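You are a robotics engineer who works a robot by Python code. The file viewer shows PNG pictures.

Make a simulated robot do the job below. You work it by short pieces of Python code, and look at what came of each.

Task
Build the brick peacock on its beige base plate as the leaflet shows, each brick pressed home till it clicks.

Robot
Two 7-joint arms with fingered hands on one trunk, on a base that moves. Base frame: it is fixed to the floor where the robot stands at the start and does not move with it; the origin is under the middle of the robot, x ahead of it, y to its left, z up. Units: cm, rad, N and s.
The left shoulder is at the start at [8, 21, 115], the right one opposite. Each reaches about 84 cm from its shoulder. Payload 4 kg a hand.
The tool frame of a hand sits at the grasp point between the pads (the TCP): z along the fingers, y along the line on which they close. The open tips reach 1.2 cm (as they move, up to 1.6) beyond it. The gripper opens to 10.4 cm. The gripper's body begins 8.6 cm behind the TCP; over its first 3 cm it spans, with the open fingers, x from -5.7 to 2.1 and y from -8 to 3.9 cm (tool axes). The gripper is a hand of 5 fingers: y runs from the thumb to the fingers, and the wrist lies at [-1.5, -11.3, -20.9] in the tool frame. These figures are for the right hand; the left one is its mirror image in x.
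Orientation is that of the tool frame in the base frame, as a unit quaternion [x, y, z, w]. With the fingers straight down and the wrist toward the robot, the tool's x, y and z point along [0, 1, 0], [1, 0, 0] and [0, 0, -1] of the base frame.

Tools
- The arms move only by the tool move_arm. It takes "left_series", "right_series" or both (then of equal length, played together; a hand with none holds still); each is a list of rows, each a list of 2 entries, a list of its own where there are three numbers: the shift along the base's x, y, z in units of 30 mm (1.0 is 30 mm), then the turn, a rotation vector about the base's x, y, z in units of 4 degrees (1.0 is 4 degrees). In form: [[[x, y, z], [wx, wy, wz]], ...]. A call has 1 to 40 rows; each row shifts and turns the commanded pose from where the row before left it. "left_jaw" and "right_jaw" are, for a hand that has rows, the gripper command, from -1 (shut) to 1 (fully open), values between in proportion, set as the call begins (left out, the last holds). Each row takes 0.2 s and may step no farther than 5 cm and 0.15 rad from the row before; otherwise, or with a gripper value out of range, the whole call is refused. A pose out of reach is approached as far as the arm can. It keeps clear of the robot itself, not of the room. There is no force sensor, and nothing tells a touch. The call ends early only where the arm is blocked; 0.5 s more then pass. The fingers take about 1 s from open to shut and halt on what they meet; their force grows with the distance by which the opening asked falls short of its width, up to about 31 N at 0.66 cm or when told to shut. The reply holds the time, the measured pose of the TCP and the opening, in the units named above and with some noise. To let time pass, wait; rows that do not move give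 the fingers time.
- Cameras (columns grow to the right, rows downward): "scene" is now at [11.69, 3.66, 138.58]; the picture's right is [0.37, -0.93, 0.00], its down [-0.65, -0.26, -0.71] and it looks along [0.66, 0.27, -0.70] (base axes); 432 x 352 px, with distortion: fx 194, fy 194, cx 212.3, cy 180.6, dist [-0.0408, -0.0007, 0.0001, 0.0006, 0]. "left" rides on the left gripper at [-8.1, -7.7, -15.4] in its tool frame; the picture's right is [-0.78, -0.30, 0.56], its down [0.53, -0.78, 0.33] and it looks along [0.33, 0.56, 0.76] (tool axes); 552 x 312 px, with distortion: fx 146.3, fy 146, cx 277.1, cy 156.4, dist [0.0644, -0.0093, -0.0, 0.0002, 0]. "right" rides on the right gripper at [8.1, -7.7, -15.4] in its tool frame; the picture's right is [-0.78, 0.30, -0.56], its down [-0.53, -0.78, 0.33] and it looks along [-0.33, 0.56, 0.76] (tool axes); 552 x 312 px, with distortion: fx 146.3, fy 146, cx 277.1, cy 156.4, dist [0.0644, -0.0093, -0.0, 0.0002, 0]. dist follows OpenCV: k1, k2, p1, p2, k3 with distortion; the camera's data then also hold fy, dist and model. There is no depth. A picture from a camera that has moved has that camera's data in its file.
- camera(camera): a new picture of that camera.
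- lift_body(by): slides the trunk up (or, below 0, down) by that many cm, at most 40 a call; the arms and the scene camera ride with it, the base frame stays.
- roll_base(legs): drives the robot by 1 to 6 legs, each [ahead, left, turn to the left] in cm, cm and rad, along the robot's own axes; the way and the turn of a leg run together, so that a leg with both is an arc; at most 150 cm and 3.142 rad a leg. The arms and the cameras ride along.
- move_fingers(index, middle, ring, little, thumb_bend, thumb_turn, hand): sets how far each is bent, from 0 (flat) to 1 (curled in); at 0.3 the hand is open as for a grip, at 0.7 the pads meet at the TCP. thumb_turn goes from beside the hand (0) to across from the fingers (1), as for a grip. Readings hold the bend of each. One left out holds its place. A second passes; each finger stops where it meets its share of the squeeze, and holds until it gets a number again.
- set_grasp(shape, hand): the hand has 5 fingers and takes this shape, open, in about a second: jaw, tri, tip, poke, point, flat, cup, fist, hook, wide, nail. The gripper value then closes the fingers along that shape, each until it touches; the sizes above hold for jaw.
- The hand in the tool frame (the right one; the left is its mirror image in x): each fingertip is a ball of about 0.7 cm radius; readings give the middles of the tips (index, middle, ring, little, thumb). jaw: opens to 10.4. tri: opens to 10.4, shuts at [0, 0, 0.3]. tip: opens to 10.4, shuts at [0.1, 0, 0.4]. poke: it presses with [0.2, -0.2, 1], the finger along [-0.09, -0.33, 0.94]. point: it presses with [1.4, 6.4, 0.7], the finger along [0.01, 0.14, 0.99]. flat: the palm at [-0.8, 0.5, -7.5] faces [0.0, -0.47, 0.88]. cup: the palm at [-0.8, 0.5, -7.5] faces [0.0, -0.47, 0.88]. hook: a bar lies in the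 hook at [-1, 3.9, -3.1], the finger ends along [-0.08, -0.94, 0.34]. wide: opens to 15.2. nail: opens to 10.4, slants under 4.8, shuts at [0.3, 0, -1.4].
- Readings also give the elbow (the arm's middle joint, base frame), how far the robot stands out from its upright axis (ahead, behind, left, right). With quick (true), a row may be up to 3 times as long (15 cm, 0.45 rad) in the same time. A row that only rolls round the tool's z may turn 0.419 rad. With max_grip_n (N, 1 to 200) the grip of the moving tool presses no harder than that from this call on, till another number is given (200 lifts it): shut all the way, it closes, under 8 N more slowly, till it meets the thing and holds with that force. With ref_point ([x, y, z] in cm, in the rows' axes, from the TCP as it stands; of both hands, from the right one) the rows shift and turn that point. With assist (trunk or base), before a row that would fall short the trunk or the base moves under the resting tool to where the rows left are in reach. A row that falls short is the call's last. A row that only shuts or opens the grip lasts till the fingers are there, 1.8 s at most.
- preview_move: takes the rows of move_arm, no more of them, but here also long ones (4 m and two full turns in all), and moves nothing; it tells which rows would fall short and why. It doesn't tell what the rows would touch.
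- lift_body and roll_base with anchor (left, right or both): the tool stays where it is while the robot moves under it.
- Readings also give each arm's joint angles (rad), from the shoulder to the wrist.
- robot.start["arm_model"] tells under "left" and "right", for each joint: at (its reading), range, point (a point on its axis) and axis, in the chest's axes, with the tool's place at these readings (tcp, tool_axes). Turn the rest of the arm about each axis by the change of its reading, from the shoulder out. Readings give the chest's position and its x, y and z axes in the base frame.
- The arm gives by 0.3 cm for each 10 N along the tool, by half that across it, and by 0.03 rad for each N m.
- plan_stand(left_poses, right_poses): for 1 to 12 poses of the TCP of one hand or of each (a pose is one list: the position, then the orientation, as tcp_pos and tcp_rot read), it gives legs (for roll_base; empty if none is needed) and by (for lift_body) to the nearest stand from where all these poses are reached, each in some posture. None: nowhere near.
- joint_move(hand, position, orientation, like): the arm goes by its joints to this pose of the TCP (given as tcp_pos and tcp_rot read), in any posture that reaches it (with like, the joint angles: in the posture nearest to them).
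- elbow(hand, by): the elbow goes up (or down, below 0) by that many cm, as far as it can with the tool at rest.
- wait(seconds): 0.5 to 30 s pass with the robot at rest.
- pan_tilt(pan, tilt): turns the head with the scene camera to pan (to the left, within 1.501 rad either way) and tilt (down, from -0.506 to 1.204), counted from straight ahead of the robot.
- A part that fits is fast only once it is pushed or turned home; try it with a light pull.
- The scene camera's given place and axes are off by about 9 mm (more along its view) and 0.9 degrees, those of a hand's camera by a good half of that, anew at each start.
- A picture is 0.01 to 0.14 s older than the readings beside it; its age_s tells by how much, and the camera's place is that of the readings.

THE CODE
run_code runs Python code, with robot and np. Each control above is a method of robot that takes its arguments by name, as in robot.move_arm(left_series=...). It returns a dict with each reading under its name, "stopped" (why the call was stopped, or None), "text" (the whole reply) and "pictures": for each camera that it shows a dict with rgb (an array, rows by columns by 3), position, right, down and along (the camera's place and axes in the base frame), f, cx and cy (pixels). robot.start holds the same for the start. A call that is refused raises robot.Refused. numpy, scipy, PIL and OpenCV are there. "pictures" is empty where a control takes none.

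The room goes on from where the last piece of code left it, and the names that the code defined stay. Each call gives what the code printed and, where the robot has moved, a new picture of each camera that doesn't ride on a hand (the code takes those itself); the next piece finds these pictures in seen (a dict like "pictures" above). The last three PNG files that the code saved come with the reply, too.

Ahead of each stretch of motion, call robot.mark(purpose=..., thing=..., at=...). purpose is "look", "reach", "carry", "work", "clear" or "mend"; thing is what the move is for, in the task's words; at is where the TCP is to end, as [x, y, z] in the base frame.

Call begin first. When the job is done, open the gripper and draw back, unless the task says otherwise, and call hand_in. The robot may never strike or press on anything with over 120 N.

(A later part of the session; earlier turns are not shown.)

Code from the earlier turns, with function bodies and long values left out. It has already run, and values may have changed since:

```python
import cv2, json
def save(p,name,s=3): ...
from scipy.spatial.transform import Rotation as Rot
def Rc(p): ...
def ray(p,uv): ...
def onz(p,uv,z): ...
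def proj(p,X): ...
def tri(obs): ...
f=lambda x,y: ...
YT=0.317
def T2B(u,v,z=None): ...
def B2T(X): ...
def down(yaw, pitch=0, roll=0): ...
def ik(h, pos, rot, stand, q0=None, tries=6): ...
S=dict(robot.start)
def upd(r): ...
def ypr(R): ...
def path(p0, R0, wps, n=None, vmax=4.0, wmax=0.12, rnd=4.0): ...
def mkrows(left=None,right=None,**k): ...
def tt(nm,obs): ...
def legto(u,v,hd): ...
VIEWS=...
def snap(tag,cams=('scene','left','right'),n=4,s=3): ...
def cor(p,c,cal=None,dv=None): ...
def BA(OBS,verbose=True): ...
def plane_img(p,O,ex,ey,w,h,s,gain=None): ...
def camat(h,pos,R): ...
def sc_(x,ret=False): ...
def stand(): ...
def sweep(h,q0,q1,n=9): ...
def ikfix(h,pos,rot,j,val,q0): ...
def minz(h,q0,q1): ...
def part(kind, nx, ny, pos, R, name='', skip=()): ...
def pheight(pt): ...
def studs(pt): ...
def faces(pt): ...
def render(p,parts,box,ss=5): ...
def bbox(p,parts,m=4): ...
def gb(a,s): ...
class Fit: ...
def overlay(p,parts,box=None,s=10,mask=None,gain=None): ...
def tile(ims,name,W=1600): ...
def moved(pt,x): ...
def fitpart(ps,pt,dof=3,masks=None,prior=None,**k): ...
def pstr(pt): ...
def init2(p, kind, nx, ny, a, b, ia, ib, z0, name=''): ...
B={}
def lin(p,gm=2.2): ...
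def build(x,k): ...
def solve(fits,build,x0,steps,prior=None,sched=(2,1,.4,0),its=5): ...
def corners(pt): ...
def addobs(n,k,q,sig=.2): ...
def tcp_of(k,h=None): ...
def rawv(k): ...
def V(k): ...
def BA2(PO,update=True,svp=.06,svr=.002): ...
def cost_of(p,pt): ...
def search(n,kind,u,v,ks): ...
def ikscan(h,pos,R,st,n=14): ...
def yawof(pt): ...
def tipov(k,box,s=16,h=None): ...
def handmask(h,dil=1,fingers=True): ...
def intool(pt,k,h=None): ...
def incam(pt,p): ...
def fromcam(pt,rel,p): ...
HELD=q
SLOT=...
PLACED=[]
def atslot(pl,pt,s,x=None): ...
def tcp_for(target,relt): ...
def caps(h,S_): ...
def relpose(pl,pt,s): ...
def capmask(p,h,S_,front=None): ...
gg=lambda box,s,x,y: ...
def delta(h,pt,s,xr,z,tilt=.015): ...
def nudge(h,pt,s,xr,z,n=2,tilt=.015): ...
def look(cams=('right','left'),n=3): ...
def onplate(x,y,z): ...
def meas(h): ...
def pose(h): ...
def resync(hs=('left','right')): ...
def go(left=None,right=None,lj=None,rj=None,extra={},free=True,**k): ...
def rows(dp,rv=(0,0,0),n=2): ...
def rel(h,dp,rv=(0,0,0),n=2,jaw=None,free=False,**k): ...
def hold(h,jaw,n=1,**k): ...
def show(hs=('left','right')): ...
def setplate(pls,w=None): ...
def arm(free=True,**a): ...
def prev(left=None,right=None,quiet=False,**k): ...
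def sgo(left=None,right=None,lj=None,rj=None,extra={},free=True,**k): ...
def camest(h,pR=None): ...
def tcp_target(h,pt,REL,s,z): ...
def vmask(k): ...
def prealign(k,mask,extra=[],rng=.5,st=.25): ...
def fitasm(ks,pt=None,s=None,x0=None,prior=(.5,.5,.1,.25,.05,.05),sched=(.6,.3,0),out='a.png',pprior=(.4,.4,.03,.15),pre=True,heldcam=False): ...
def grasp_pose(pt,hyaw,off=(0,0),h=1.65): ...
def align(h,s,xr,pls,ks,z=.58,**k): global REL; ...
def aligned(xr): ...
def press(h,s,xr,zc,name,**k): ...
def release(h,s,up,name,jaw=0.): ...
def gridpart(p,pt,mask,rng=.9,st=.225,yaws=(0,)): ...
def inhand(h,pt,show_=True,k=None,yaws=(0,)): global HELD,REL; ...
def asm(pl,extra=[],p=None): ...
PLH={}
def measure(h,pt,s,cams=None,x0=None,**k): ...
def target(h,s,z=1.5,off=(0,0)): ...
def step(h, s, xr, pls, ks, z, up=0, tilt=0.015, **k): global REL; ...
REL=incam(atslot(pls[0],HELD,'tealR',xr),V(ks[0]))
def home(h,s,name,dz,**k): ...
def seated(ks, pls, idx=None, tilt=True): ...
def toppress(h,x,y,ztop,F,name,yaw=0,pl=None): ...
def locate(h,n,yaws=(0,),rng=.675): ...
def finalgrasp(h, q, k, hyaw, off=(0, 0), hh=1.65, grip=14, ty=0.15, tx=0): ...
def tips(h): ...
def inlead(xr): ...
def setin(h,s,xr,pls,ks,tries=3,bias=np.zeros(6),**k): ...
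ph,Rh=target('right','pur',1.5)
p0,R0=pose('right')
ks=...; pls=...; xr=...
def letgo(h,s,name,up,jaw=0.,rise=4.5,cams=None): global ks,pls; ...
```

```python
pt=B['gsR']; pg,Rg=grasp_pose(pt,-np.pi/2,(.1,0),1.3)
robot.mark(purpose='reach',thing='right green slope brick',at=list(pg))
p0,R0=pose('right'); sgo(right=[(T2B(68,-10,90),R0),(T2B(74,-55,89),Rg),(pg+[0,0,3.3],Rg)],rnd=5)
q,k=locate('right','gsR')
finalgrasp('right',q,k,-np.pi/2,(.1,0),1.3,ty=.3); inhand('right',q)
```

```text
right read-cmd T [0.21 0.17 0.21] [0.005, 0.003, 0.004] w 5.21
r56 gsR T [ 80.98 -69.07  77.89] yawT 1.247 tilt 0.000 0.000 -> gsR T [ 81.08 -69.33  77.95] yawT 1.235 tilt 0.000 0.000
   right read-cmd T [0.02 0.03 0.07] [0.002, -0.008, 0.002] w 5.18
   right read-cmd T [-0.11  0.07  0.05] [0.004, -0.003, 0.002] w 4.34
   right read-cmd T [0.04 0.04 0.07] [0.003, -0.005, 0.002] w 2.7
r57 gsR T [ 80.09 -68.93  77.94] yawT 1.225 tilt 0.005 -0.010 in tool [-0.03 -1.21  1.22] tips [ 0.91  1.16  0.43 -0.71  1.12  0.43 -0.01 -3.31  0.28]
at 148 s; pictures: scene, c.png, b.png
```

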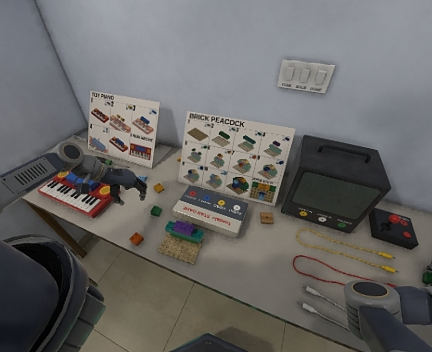

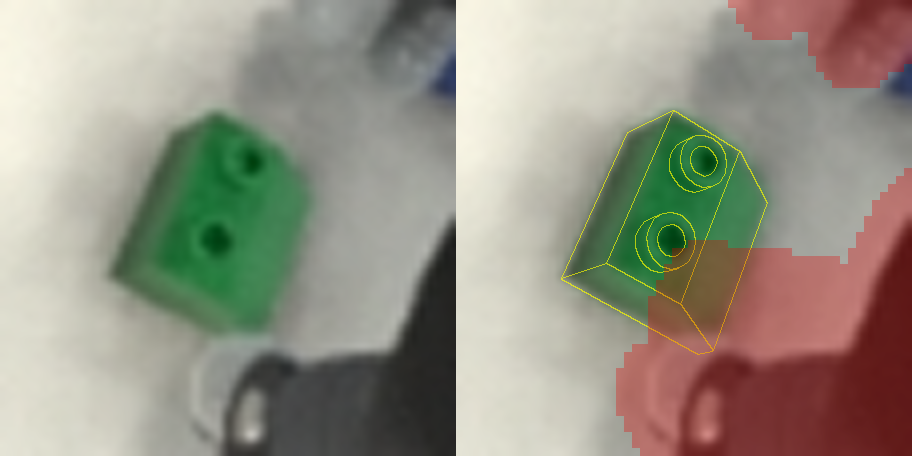

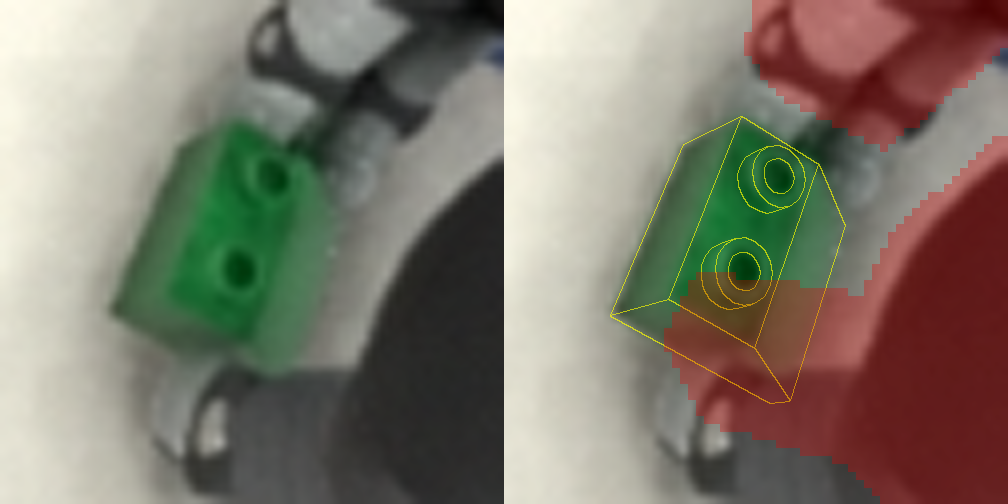

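```python
robot.mark(purpose='carry',thing='right green slope brick',at=list(atslot(B['plate'],HELD,'gsRight')['pos']+[0,0,1.3]))
arm(False,right_series=rows([0,0,.3],n=2)+rows([0,0,1.7],n=3)); print(tips('right'))
k=look(('right',))[0]; inhand('right',fromcam(HELD,REL,V(k)),k=k)
```

```text
right read-cmd T [ 0.   -0.08 -0.  ] [0.002, -0.004, 0.002] w 1.92
[ 0.92  1.13  0.52 -0.83  1.13  0.36  0.04 -2.97  0.37]
r58 gsR T [ 80.03 -69.05  79.85] yawT 1.246 tilt -0.008 0.012 in tool [-0.02 -1.22  1.25] tips [ 0.92  1.13  0.52 -0.83  1.13  0.36  0.04 -2.97  0.37]
at 150 s; pictures: scene, b.png
```

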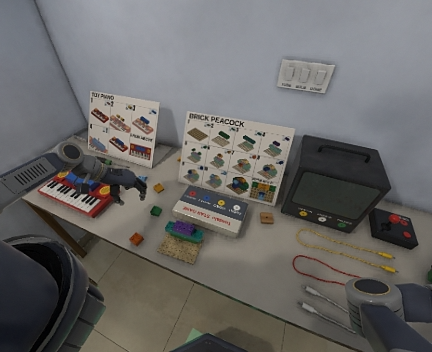

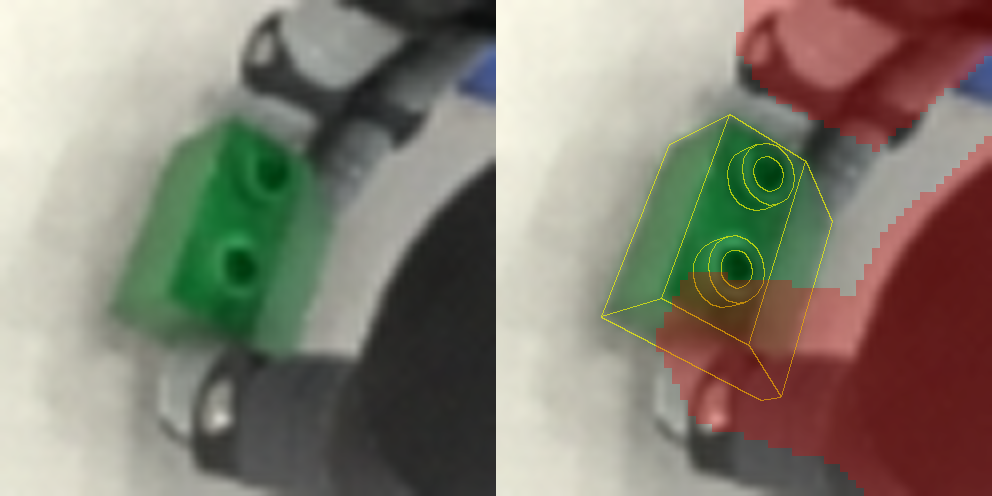

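```python
def ownmask(h,S_,dil=1):
    cam=camest(h,(np.zeros(3),Rot.identity())); sg=1 if h=='right' else -1; ft=np.array(S_[h+'_fingertips']); mir=np.array([sg,1,1])
    dt=np.diff(proj(cam,[mir*[.04,-2.08,.21],ft[4]]),axis=0)[0]; df=np.diff(proj(cam,[mir*[.03,2.03,.42],ft[:2].mean(0)]),axis=0)[0]
    A=[(395,640,1),(420,580,1),(500,585,.8),(610,605,.5),(650,520,.2),(790,400,0),(800,365,0),(885,345,0),(800,200,0),(830,30,0),(990,0,0),(2900,900,0),(2900,1700,0),(1500,1700,0),(990,740,.1),(680,860,.5),(580,770,.7),(430,725,1)]
    Bf=[(470,330,1),(500,230,.7),(600,150,.4),(830,30,0),(990,0,0),(800,270,.1),(690,360,.6),(625,425,1),(560,390,1),(515,365,1)]
    m=np.zeros((312,552),np.uint8)
    for Q,d in((A,dt),(Bf,df)):
        Q=np.array(Q,float); U=(Q[:,:2]+.5)/9-.5+[220,130]
        if h=='left': U[:,0]=2*277.1-U[:,0]+.8
        cv2.fillPoly(m,[np.round((U+Q[:,2:]*d)*16).astype(np.int32)],1,8,4)
    return cv2.dilate(m,cv2.getStructuringElement(cv2.MORPH_ELLIPSE,(2*dil+1,2*dil+1)))>0
def vmask(k):
    c,p0=VIEWS[k]; p=V(k); m=np.zeros(p['rgb'].shape[:2],bool)
    for h in('left','right'):
        w=p0['S'][h+'_gripper_width']
        if h!=c: m|=capmask(p,h,p0['S'])
        else:
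            m|=ownmask(h,p0['S'])
            if not 1.2<w<3.6: m|=capmask(p,h,p0['S'])
    return m
inhand('right',HELD,k=k)
ph,Rh=target('right','gsRight',2.5,(0,-.6)); p0,R0=pose('right')
sgo(right=[(p0+[0,0,7],R0),(T2B(70,-25,91),Rh),(ph+[0,0,3.2],Rh),(ph,Rh)],rnd=2)
xr,pls,ks=measure('right',HELD,'gsRight')
```

```text
r58 gsR T [ 80.01 -69.02  79.86] yawT 1.233 tilt -0.015 0.025 in tool [-0.01 -1.25  1.24] tips [ 0.92  1.13  0.52 -0.83  1.13  0.36  0.04 -2.97  0.37]
   right read-cmd T [ 0.14 -0.16 -0.18] [0.002, 0.001, -0.0] w 1.91
r59 plate T [64.38  7.11 77.77] yawT 0.042 tilt 0.000 0.000 res 13.6
l59 plate T [64.22  7.38 77.64] yawT 0.041 tilt 0.000 0.000 res 10.6
rel: x,y,z [ 0.23 -0.72  2.25] yaw,rx,ry [-0.017, 0.0, 0.017] sd [0.025, 0.029, 0.026, 0.011, 0.012, 0.011]
in-hand shift [-0.02  0.01  0.24] [-0.005, 0.023, 0.009]
at 154 s; pictures: scene, b.png, a.png
```

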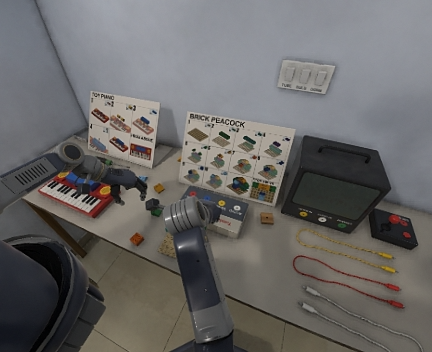

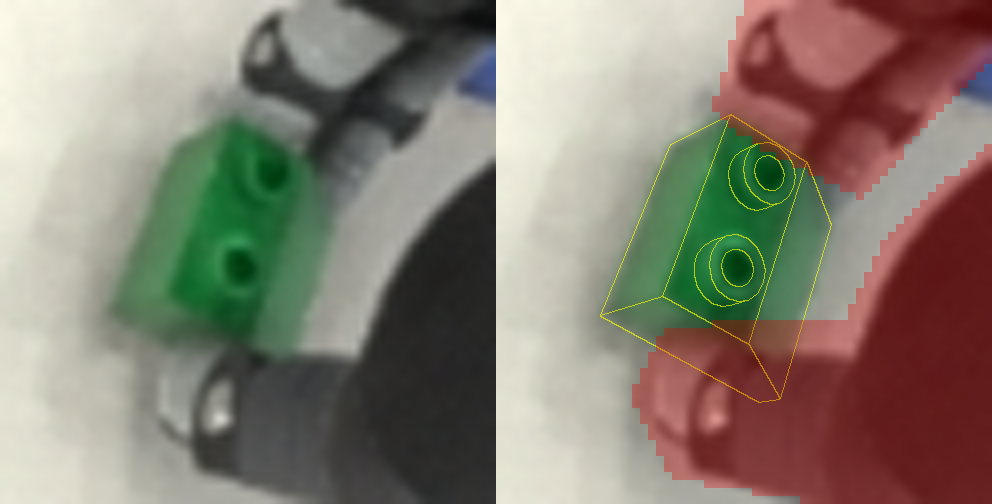

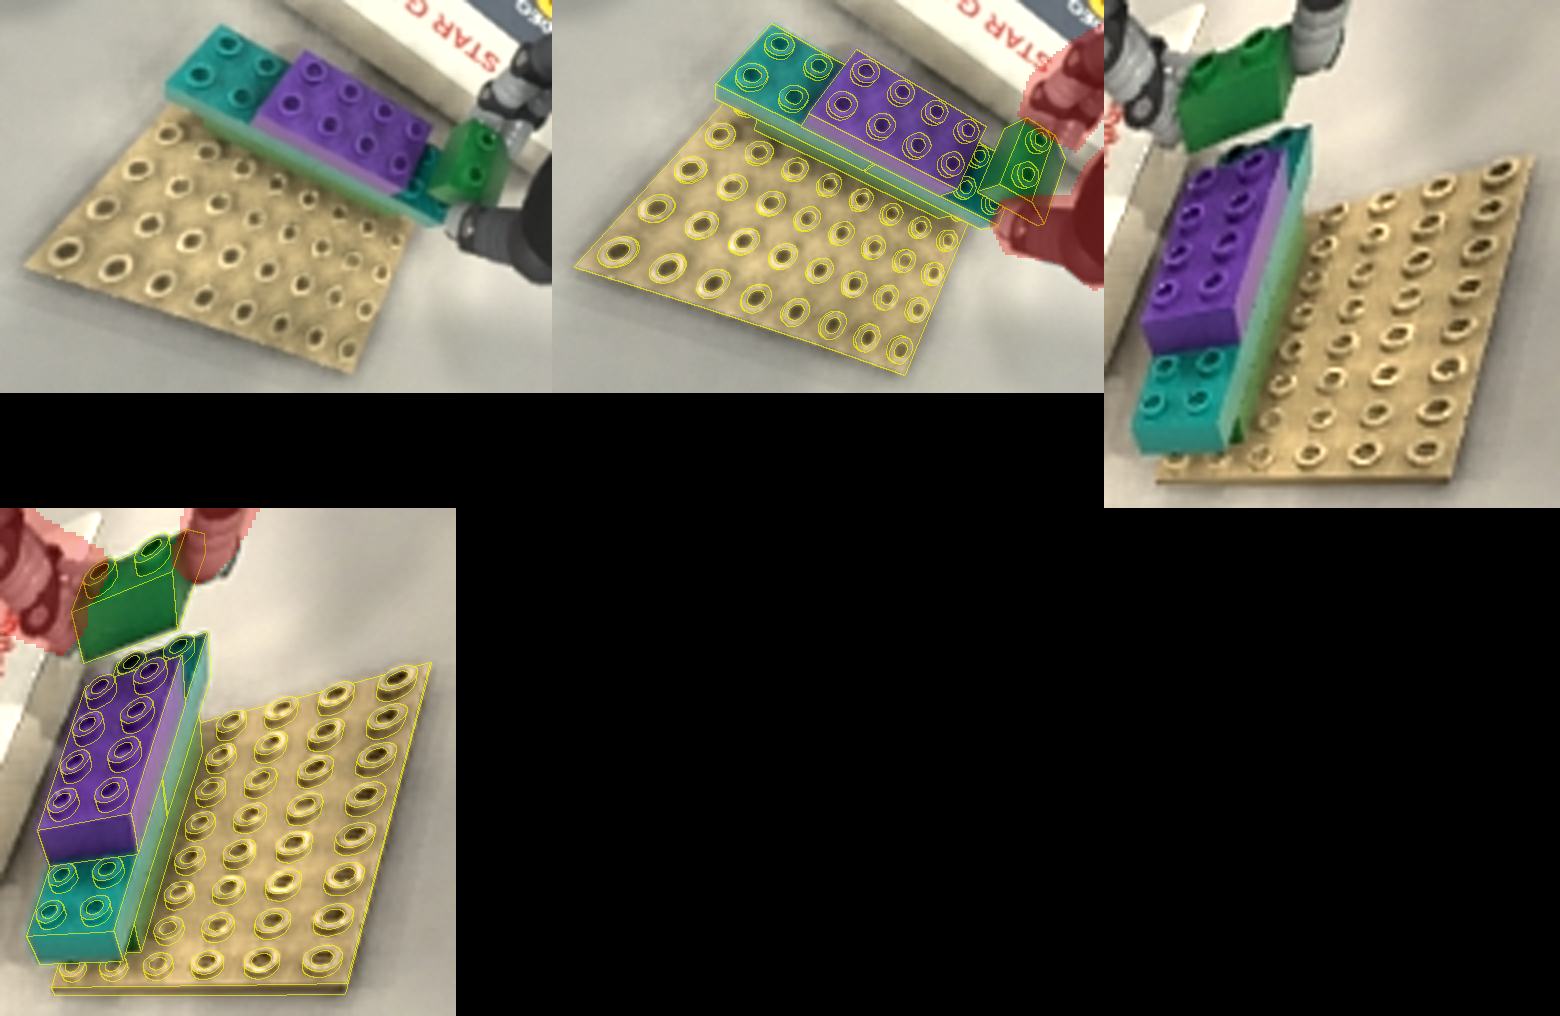

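```python
xr,pls,ks=step('right','gsRight',xr+[0,.25,0,0,0,0],pls,ks,1.35,out=None,tilt=.03)
xr,pls,ks=setin('right','gsRight',xr,pls,ks,bias=np.array([0,.04,0,0,0,0]))
if inlead(xr): xr,pls,ks=home('right','gsRight','right green slope brick',1.1)
```

```text
right read-cmd T [-0.17 -0.26  0.03] [0.004, 0.0, 0.003] w 1.91
r60 plate T [64.15  7.1  77.76] yawT 0.042 tilt 0.000 0.000 res 13.1
l60 plate T [64.22  7.36 77.64] yawT 0.041 tilt 0.000 0.000 res 9.8
rel: x,y,z [-0.01 -0.36  1.4 ] yaw,rx,ry [-0.001, 0.0, 0.027] sd [0.029, 0.028, 0.032, 0.011, 0.012, 0.013]
in-hand shift [0.19 0.18 0.11] [-0.01, -0.003, -0.001]
   right read-cmd T [-0.15 -0.05 -0.02] [-0.004, 0.0, 0.001] w 1.91
r61 plate T [64.23  7.18 77.78] yawT 0.046 tilt 0.000 0.000 res 12.4
l61 plate T [64.22  7.44 77.66] yawT 0.045 tilt 0.000 0.000 res 10.1
rel: x,y,z [-0.13 -0.03  0.65] yaw,rx,ry [-0.003, -0.005, -0.001] sd [0.03, 0.029, 0.033, 0.013, 0.01, 0.011]
in-hand shift [ 0.01  0.01 -0.02] [0.001, -0.002, -0.001]
   right read-cmd T [-0.12 -0.09  0.02] [-0.001, -0.0, -0.004] w 1.91
r62 plate T [64.24  7.11 77.77] yawT 0.048 tilt 0.000 0.000 res 12.3
l62 plate T [64.14  7.47 77.67] yawT 0.047 tilt 0.000 0.000 res 10.0
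rel: x,y,z [ 0.   -0.03  0.3 ] yaw,rx,ry [0.004, -0.009, -0.002] sd [0.024, 0.029, 0.034, 0.012, 0.01, 0.011]
in-hand shift [ 0.05  0.01 -0.01] [0.005, 0.001, -0.011]
[ 0.88  1.    0.48 -0.81  0.92  0.4   0.01 -3.05  0.29]
   right read-cmd T [-0.21  0.07  0.69] [0.006, -0.002, -0.002] w 1.36
r63 plate T [64.1   7.18 77.73] yawT 0.055 tilt 0.000 0.000 res 12.5
l63 plate T [64.05  7.51 77.71] yawT 0.055 tilt 0.000 0.000 res 10.0
rel: x,y,z [-0.01 -0.04 -0.04] yaw,rx,ry [-0.02, 0.001, 0.006] sd [0.046, 0.035, 0.036, 0.017, 0.011, 0.017]
in-hand shift [ 0.14  0.04 -0.06] [-0.011, -0.0, 0.001]
at 160 s; pictures: scene, a.png
```

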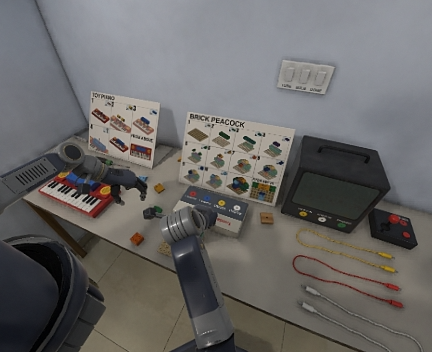

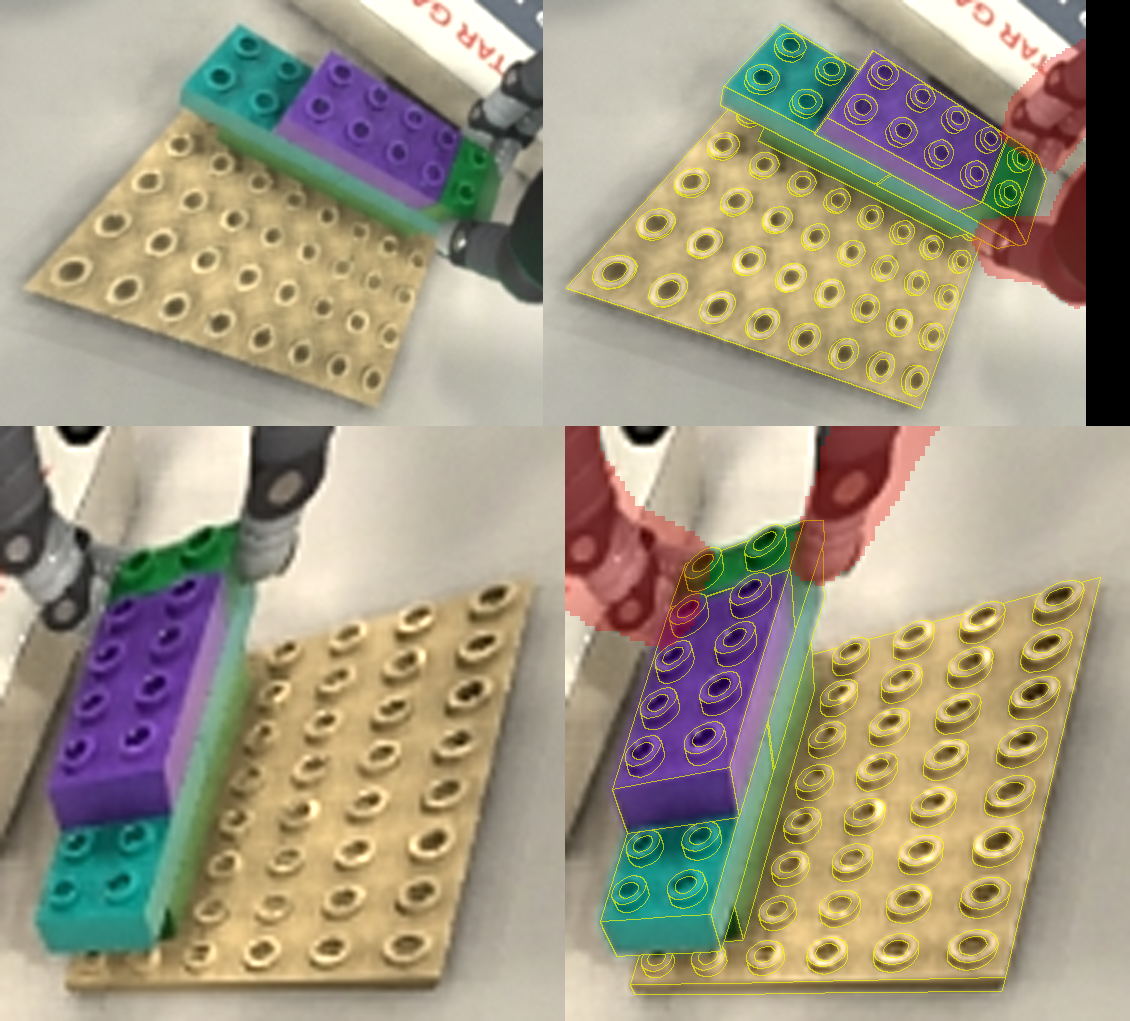

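```python
_=letgo('right','gsRight','right green slope brick',.5,jaw=.3)
```

```text
right read-cmd T [-0.21  0.08  0.23] [-0.002, 0.004, -0.004] w 1.36
   right read-cmd T [-0.14  0.07 -0.1 ] [-0.004, 0.0, -0.004] w 6.66
   right read-cmd T [-0.12 -0.03 -0.06] [-0.004, 0.0, -0.004] w 6.66
r64 plate T [64.15  7.24 77.74] yawT 0.056 tilt 0.000 0.000 res 13.4
l64 plate T [64.11  7.47 77.79] yawT 0.054 tilt 0.000 0.000 res 10.1
res [13.3, 10.1]
   gsRight [-0.008, -0.001, -0.002] sd [0.029, 0.011, 0.007]
at 163 s; pictures: scene, a.png
```

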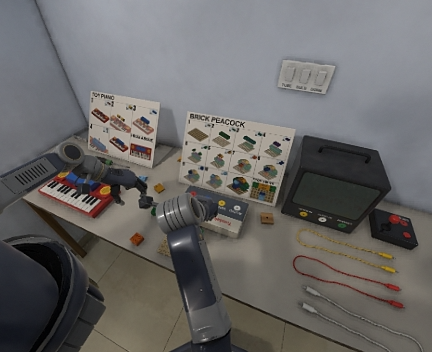

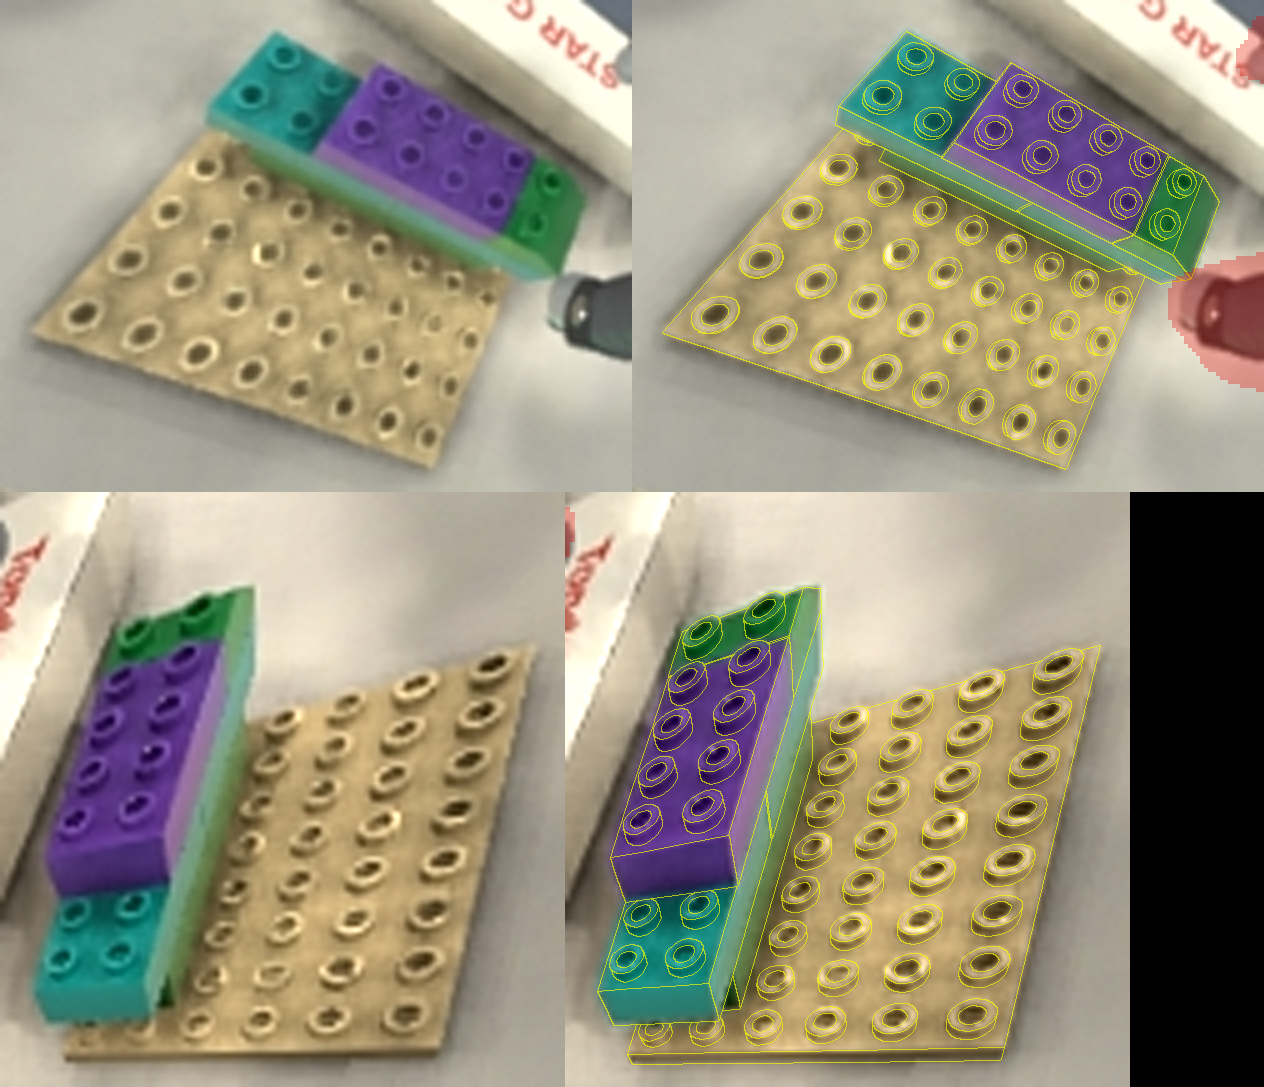

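```python
def ontoolx(k,h,uv,x):
    p=V(k); tp,tR=tcp_of(k,h); o=tR.inv().apply(p['position']-tp); d=tR.inv().apply(ray(p,uv)[0]); return o+d*(x-o[0])/d[0]
for nm,a in[('ringPIP',(428,255)),('ringDIP',(570,128))]: print(nm,ontoolx('l8','right',gg((290,30),10,*a),-1.9))
# shelf front edge: two views
print('shelf R corner',tri([(V('s1'),f(1053,760)),(V('r1'),f(718,412))]),B2T(tri([(V('s1'),f(1053,760)),(V('r1'),f(718,412))])[0]))
for z in(10,20,30,40): print(z,B2T(onz(V('s1'),[f(180,703),f(620,737),f(1053,760)],z))[:,:2].ravel(),B2T(onz(V('r1'),[f(5,487),f(718,412)],z))[:,:2].ravel(),B2T(onz(V('l0'),[f(1466,68),f(1000,490)],z))[:,:2].ravel())
print('base corner',B2T(tri([(V('s1'),f(622,1000)),(V('r1'),f(383,789)),(V('r0'),f(497,737)),(V('l0'),f(1523,588))])[0]))
pp=V('l59'); save(pp,'a.png',2); save(V('r64'),'b.png',2)
```

```text
ringPIP [-1.9  1.7 -3.5]
ringDIP [-1.9  -0.65 -4.56]
shelf R corner (array([ 89.85, -56.63,  28.58]), [array([-0.2, -0.2]), array([0.1, 0.2])]) [ 67.72 -81.82  28.58]
10 [ 80.3  117.06  78.49   6.12  77.04 -95.71] [ 76.48   9.37  75.6  -91.63] [  73.88 -102.76   81.08   10.94]
20 [ 74.96 107.9   73.29   5.62  71.95 -88.25] [ 72.23   5.5   71.43 -86.33] [ 70.44 -91.9   76.99  11.58]
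30 [ 69.61  98.73  68.08   5.12  66.86 -80.79] [ 67.98   1.63  67.26 -81.02] [ 67.   -81.05  72.91  12.23]
40 [ 64.26  89.57  62.87   4.62  61.76 -73.34] [ 63.73  -2.24  63.09 -75.72] [ 63.56 -70.19  68.82  12.87]
base corner [24.32 -7.01 35.69]
at 163 s; pictures: a.png, b.png
```

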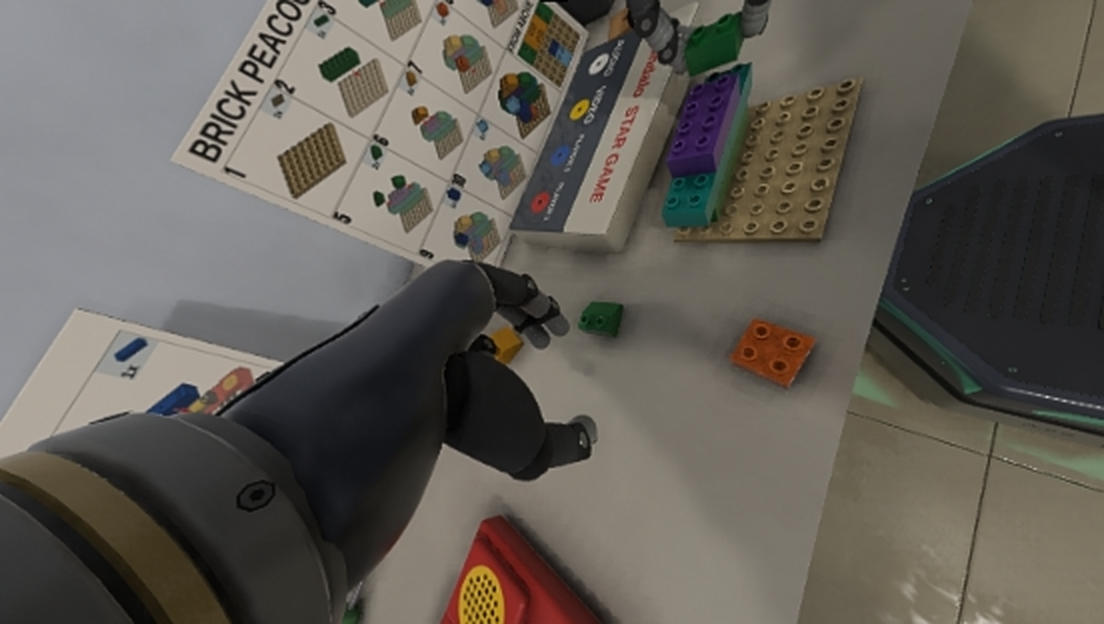

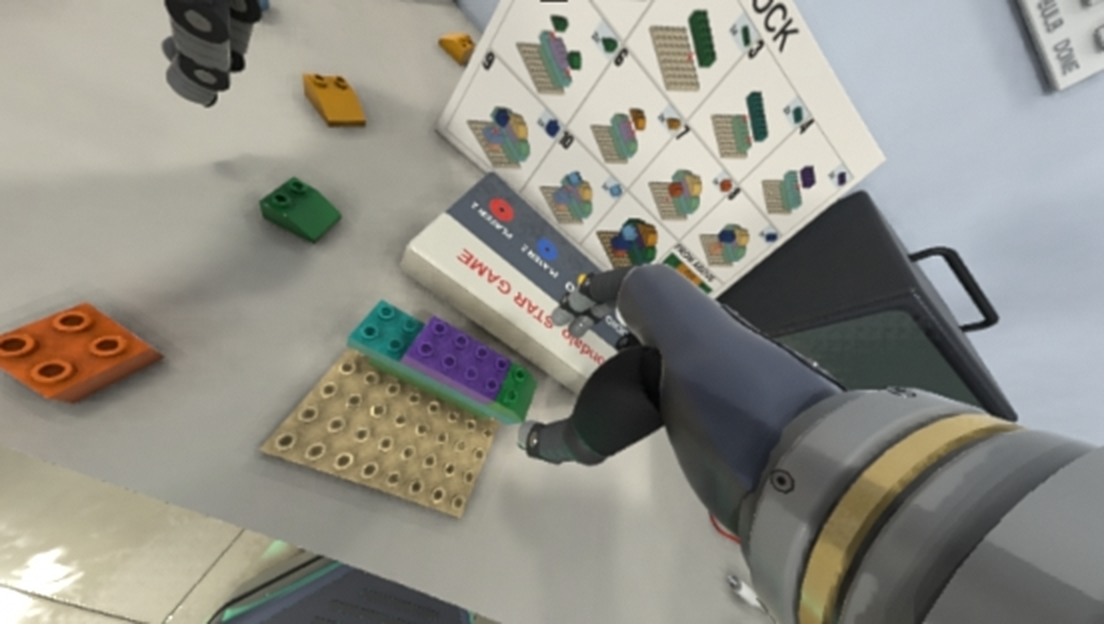

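```python
def emu(st,u,v,z,yaw,pitch=0,roll=0):
    # pose as if the robot stood at st=(u,v,headingT,dz), mapped to the real stand
    x,y,h=S['robot x, y, heading']; Rz=Rot.from_euler('z',h-(YT+st[2])); p=Rz.apply(T2B(u,v,z)-T2B(st[0],st[1],st[3]))+[x,y,0]; return p,Rz*down(YT+yaw,pitch,roll)
def tryp(h,wps):
    p,R=pose(h); rr=[]
    for P_,R_ in wps:
        rr.append([((P_-p)/3).tolist(),((R_*R.inv()).as_rotvec()/np.radians(4)).tolist()]); p,R=P_,R_
    try: t=robot.preview_move(**{h+'_series':rr})['text']
    except robot.Refused as e: return str(e)
    return 'ok' if 'every row is in reach' in t else t.split('\n')[0][24:190]
for st in[(26.85,-16.7,0,0),(29,-4,0,0),(31,7,0,0),(27,7,0,0),(31,18,0,0),(31,28,0,0),(28,28,-.3,0)]:
    print(st); E=lambda *a,**k:emu(st,*a,**k)
    print('  L orange +90 ',tryp('left',[E(69,22,88,0),E(66,14,89,.8),E(62.5,7.3,89,1.625),E(62.5,7.3,80.3,1.625)]))
    print('  L gs cw      ',tryp('left',[E(72,24,88,-1.5),E(72.6,22.4,86,-3.02),E(72.6,22.4,79.3,-3.02)]))
    print('  L gs ccw     ',tryp('left',[E(72,24,88,0),E(72,24,88,1.6),E(72.6,22.4,86,3.26),E(72.6,22.4,79.3,3.26)]))
    print('  L yel2       ',tryp('left',[E(85,29,88,-.3),E(105,28.7,86,-.3),E(105,28.7,79.3,-.3)]))
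    print('  R blue -90   ',tryp('right',[E(66,0,90,-.7),E(62.5,7.3,90,-1.515),E(62.5,7.3,82,-1.515)]))
    print('  R blue +90   ',tryp('right',[E(66,0,90,.7),E(62.5,7.3,90,1.625,0,.38),E(62.5,7.3,82,1.625,0,.38)]))
print(B2T(down(YT+1.625,0,.38).apply([0,0,1.])))
```

```text
(26.85, -16.7, 0, 0)
  L orange +90  rt: row 3, 4 (row 3: the arm would meet the other arm; short by 7.8 cm and 0.838 rad; the last pose is in reach with the trunk moved by 15.0 cm; with assist the robot
  L gs cw       ok
  L gs ccw      rt: row 3, 4 (row 3: joint 3, 7 at its end (1 is at the shoulder); short by 0.4 cm and 0.244 rad; another posture of the arm reaches the last pose; with assist the ro
  L yel2        rt: row 2, 3 (row 2: joint 4 at its end (1 is at the shoulder); short by 7.6 cm and 0.0 rad; no clear posture reaches the last pose from here; it does with the base 2
  R blue -90    ort: row 2, 3 (row 2: joint 4, 6 at its end (1 is at the shoulder); short by 1.5 cm and 0.157 rad; no clear posture reaches the last pose from here; it does with the 
  R blue +90    ok
(29, -4, 0, 0)
  L orange +90  rt: row 2, 3, 4 (row 2: the arm would meet the other arm; short by 6.8 cm and 0.646 rad; the last pose is in reach with the trunk moved by 10.0 cm; with assist the ro
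  L gs cw       ok
  L gs ccw      rt: row 2, 3, 4 (row 2: the arm would meet the other arm; short by 0.0 cm and 1.1 rad; another posture of the arm reaches the last pose; with assist the robot looks f
  L yel2        rt: row 3 (row 3: joint 4 at its end (1 is at the shoulder); short by 5.6 cm and 0.0 rad; the last pose is in reach with the trunk moved by -10.0 cm; with assist the 
  R blue -90    ok
  R blue +90    ok
(31, 7, 0, 0)
  L orange +90  rt: row 1, 2, 3, 4 (row 1: the arm would meet the other arm; short by 6.4 cm and 0.157 rad; the last pose is in reach with the trunk moved by -15.0 cm; with assist th
  L gs cw       ok
  L gs ccw      rt: row 1, 2, 3 (row 1: the arm would meet the other arm; short by 4.7 cm and 0.122 rad; another posture of the arm reaches the last pose; with assist the robot looks
  L yel2        ok
  R blue -90    ok
  R blue +90    ok
(27, 7, 0, 0)
  L orange +90  rt: row 1, 2, 3, 4 (row 1: the arm would meet the other arm; short by 6.4 cm and 0.157 rad; the last pose is in reach with the trunk moved by -15.0 cm; with assist th
  L gs cw       ok
  L gs ccw      rt: row 1, 2, 3 (row 1: the arm would meet the other arm; short by 4.1 cm and 0.122 rad; another posture of the arm reaches the last pose; with assist the robot looks
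  L yel2        rt: row 3 (row 3: joint 4 at its end (1 is at the shoulder); short by 6.7 cm and 0.0 rad; the last pose is in reach with the trunk moved by -10.0 cm; with assist the 
  R blue -90    ok
  R blue +90    ok
(31, 18, 0, 0)
  L orange +90  rt: row 1, 2, 3, 4 (row 1: the arm would meet the other arm; short by 16.4 cm and 0.297 rad; the last pose is in reach with the trunk moved by -10.0 cm; with assist t
  L gs cw       rt: row 1 (row 1: the arm would meet the other arm; short by 4.1 cm and 0.087 rad; another posture of the arm reaches the last pose; with assist the robot looks for a
  L gs ccw      rt: row 1, 2, 3 (row 1: the arm would meet the other arm; short by 14.4 cm and 0.279 rad; another posture of the arm reaches the last pose; with assist the robot look
  L yel2        ok
  R blue -90    ok
  R blue +90    ok
(31, 28, 0, 0)
  L orange +90  rt: row 1, 2, 3, 4 (row 1: the arm would meet the other arm; short by 25.8 cm and 0.384 rad; another posture of the arm reaches the last pose; with assist the robot l
  L gs cw       rt: row 1, 2, 3 (row 1: the arm would meet the other arm; short by 16.3 cm and 0.244 rad; the last pose is in reach with the trunk moved by -10.0 cm; with assist the 
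  L gs ccw      rt: row 1, 2, 3, 4 (row 1: the arm would meet the other arm; short by 23.6 cm and 0.367 rad; the last pose is in reach with the trunk moved by -10.0 cm; with assist t
  L yel2        rt: row 2, 3 (row 2: the arm would meet the other arm; short by 2.7 cm and 0.0 rad; the last pose is in reach with the trunk moved by -10.0 cm; with assist the robot 
  R blue -90    ok
  R blue +90    ok
(28, 28, -0.3, 0)
  L orange +90  rt: row 1, 2, 3, 4 (row 1: the arm would meet the other arm; short by 15.3 cm and 0.436 rad; the last pose is in reach with the trunk moved by -5.0 cm; with assist th
  L gs cw       rt: row 1 (row 1: the arm would meet the other arm; short by 1.3 cm and 0.017 rad; another posture of the arm reaches the last pose; with assist the robot looks for a
  L gs ccw      rt: row 1, 2, 3 (row 1: the arm would meet the other arm; short by 12.8 cm and 0.384 rad; another posture of the arm reaches the last pose; with assist the robot look
  L yel2        ok
  R blue -90    ok
  R blue +90    ok
[-0.37 -0.02 -0.93]
at 163 s; pictures: scene
```

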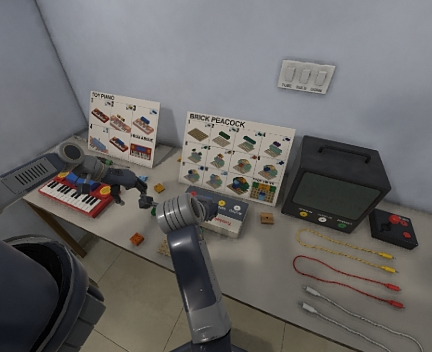

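```python
SLOT['blue']=(-2.4,0,1,-np.pi/2)
pt=B['blue']; pg,Rg=grasp_pose(pt,0,(0,.7),1.7)
robot.mark(purpose='reach',thing='blue 2x3 brick',at=list(pg))
p0,R0=pose('right'); wp=[(T2B(68,-12,91),R0),(T2B(74,-55,91),Rg),(T2B(82,-73,87),Rg),(pg+[0,0,3],Rg)]
assert prev(right=wp+[(pg,Rg)])
sgo(right=wp,rnd=5,rj=0.)
q,k=locate('right','blue')
finalgrasp('right',q,k,0,(0,.7),1.7,ty=.3); inhand('right',q); show(('right',))
```

```text
right read-cmd T [ 0.24  0.04 -0.01] [0.002, -0.003, -0.0] w 5.12
r65 blue T [ 86.68 -76.5   77.89] yawT -0.056 tilt 0.000 0.000 -> blue T [ 86.88 -76.87  77.79] yawT -0.053 tilt 0.000 0.000
   right read-cmd T [-0.28 -0.03 -0.17] [0.002, -0.003, -0.003] w 5.12
   right read-cmd T [-0.3   0.01 -0.13] [0.002, -0.003, -0.003] w 2.84
   right read-cmd T [-0.3   0.01 -0.12] [0.002, -0.003, -0.003] w 2.65
r66 blue T [ 86.64 -76.95  77.73] yawT -0.033 tilt -0.004 0.018 in tool [-0.68 -0.22  1.7 ] tips [ 0.91  1.89  0.41 -0.93  2.    0.37  0.08 -2.18  0.31]
right T [ 86.89 -76.29  79.43] yprT [-0.056, 0.003, 0.002] w 2.65 q [ 0.62  1.19  0.91  0.41 -0.27 -1.08 -1.05] elbT [ 58.45 -52.15 102.62]
t 172.9 baseT [ 26.87 -16.72] 0.324 chest z 115.07
at 173 s; pictures: scene, c.png, b.png
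```

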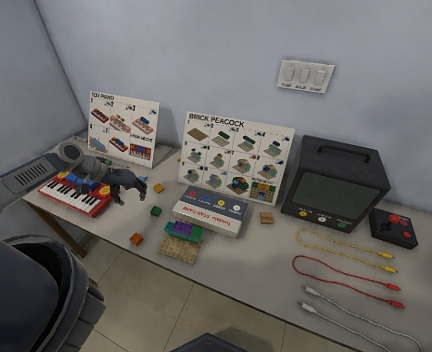

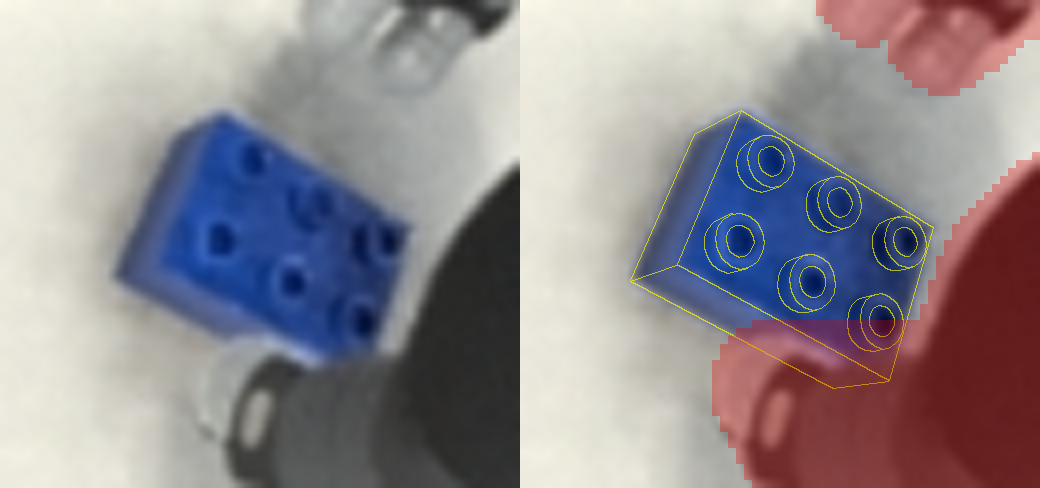

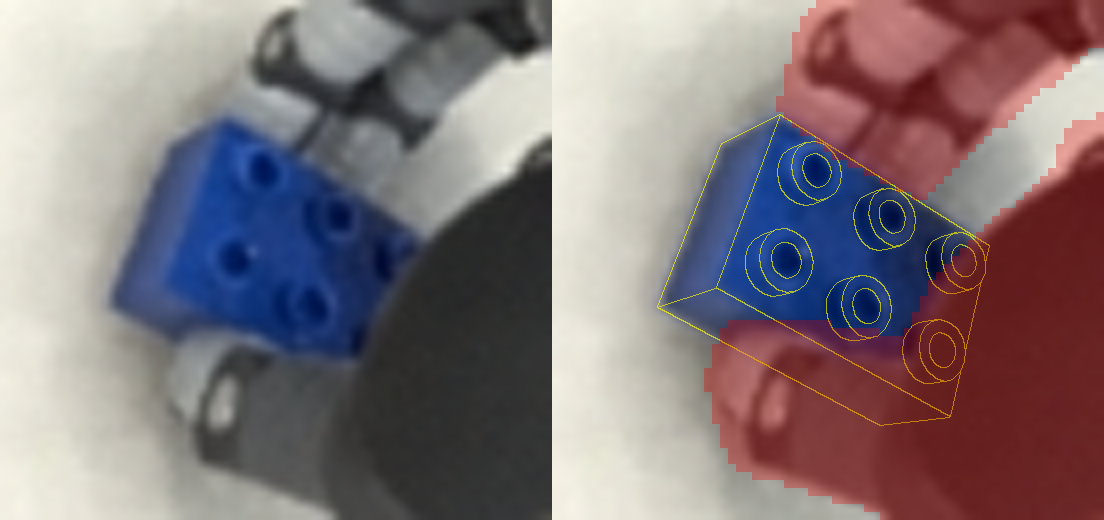

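```python
BLUE=(dict(HELD),REL)
Rpost=(T2B(69,-14,88.5),down(YT+.75))
pt=B['gsL']; pg,Rg=grasp_pose(pt,np.pi/2,(.1,0),1.42); pg=pg+PLH['left']*[1,1,0]
p0,R0=pose('right')
robot.mark(purpose='carry',thing='blue 2x3 brick, held ready beside the plate',at=list(Rpost[0]))
sgo(right=[(p0+T2B(-3,1,7),R0),(T2B(72,-50,90),down(YT+.15)),Rpost],rnd=3)
robot.mark(purpose='reach',thing='left green slope brick',at=list(pg))
wp=[(T2B(72,25,88),down(YT-1.8)),(pg+[0,0,5.5],down(YT-2.8)),(pg+[0,0,3.2],Rg)]
assert prev(left=wp+[(pg,Rg)],wmax=.14)
sgo(left=wp,wmax=.14); show()
q,k=locate('left','gsL'); save(V(k),'left.png',2)
```

```text
right read-cmd T [-0.18 -0.03 -0.18] [0.002, 0.003, 0.005] w 2.73
   left read-cmd T [ 0.02  0.42 -0.15] [-0.007, 0.002, 0.003] w 5.12
left T [72.41 22.97 82.36] yprT [-3.015, 0.003, 0.007] w 5.12 q [ 0.76  1.46 -1.87  0.83  1.82 -1.91 -2.96] elbT [ 55.01  26.84 112.2 ]
right T [ 68.88 -13.98  88.29] yprT [0.753, 0.0, 0.006] w 2.73 q [-1.24  0.6   0.92  1.95 -0.18 -1.72 -0.56] elbT [ 38.72 -22.    89.68]
t 181.9 baseT [ 26.87 -16.72] 0.324 chest z 114.95
l67 gsL T [72.62 22.36 77.89] yawT 1.695 tilt 0.000 0.000 -> gsL T [72.88 22.51 77.92] yawT 1.698 tilt 0.000 0.000
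at 182 s; pictures: scene, c.png, left.png
```

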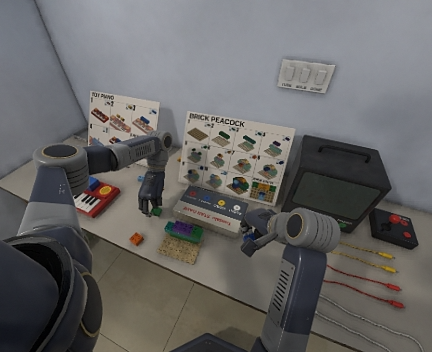

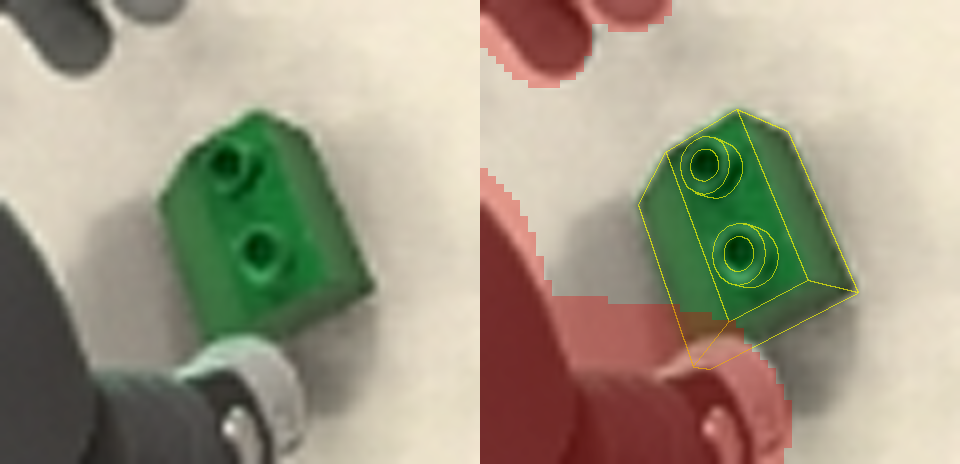

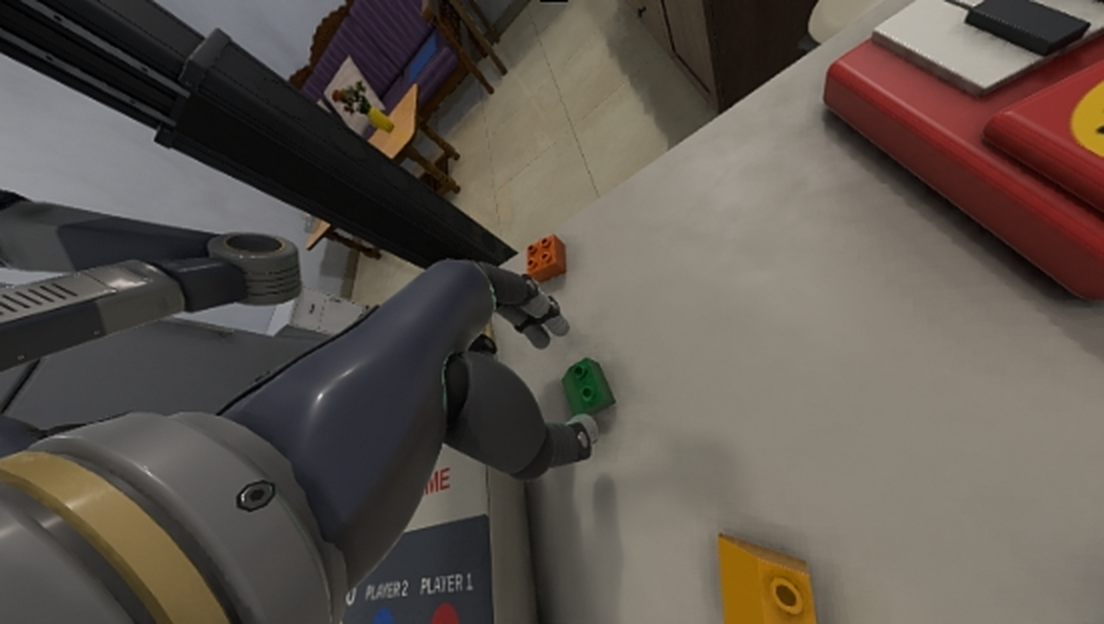

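```python
finalgrasp('left',q,k,np.pi/2,(.1,0),1.42,ty=.2); inhand('left',q)
```

```text
left read-cmd T [-0.26  0.02 -0.13] [0.001, -0.002, -0.001] w 5.12
   left read-cmd T [-0.25  0.01 -0.1 ] [-0.0, -0.003, -0.001] w 2.8
   left read-cmd T [-0.25 -0.   -0.1 ] [0.001, -0.002, -0.001] w 2.68
l68 gsL T [72.77 22.53 78.01] yawT 1.682 tilt 0.020 0.005 in tool [-0.26 -0.37  1.41] tips [-0.8   1.9   0.43  0.95  1.78  0.36 -0.01 -2.38  0.29]
at 185 s; pictures: scene, b.png
```

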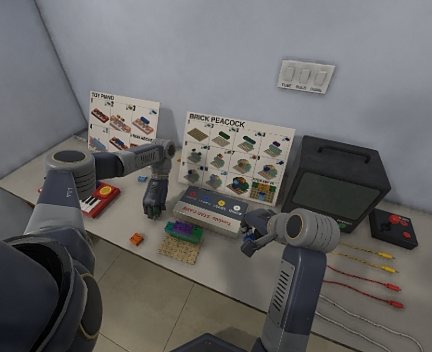

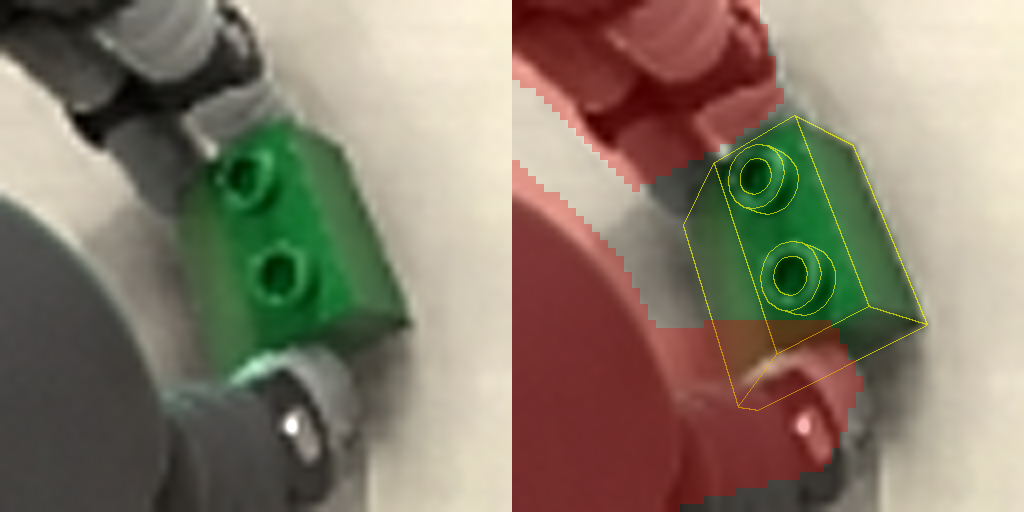

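```python
ph,Rh=target('left','gsLeft',2.5,(0,.6)); p0,R0=pose('left'); print(B2T(ph),ypr(Rh)-[YT,0,0])
robot.mark(purpose='carry',thing='left green slope brick',at=list(ph-[0,0,2.5]))
sgo(left=[(p0+[0,0,5],down(YT-2.85)),(T2B(72,23,88),down(YT-1.7)),(T2B(71,18,89),down(YT-.5)),(ph+[0,0,3],Rh),(ph,Rh)],rnd=2,wmax=.14); show(('left',))
xr,pls,ks=measure('left',HELD,'gsLeft')
```

```text
[67.38 13.25 86.28] [ 0.07 -0.    0.  ]
   left read-cmd T [ 0.07  0.04 -0.02] [-0.001, 0.004, -0.006] w 2.63
left T [67.46 13.3  86.26] yprT [0.064, -0.004, -0.001] w 2.63 q [ 1.57  1.31 -1.8   2.18  0.77 -1.06  0.83] elbT [ 32.8   33.56 107.71]
t 191.3 baseT [ 26.87 -16.72] 0.324 chest z 114.78
l69 plate T [64.15  7.4  77.87] yawT 0.054 tilt 0.000 0.000 res 9.7
r69 plate T [64.31  7.16 77.76] yawT 0.053 tilt 0.000 0.000 res 13.8
rel: x,y,z [0.08 0.77 2.41] yaw,rx,ry [-0.011, 0.024, -0.017] sd [0.024, 0.024, 0.034, 0.01, 0.013, 0.011]
in-hand shift [-0.02  0.01  0.1 ] [0.012, -0.009, 0.002]
at 191 s; pictures: scene, a.png
```

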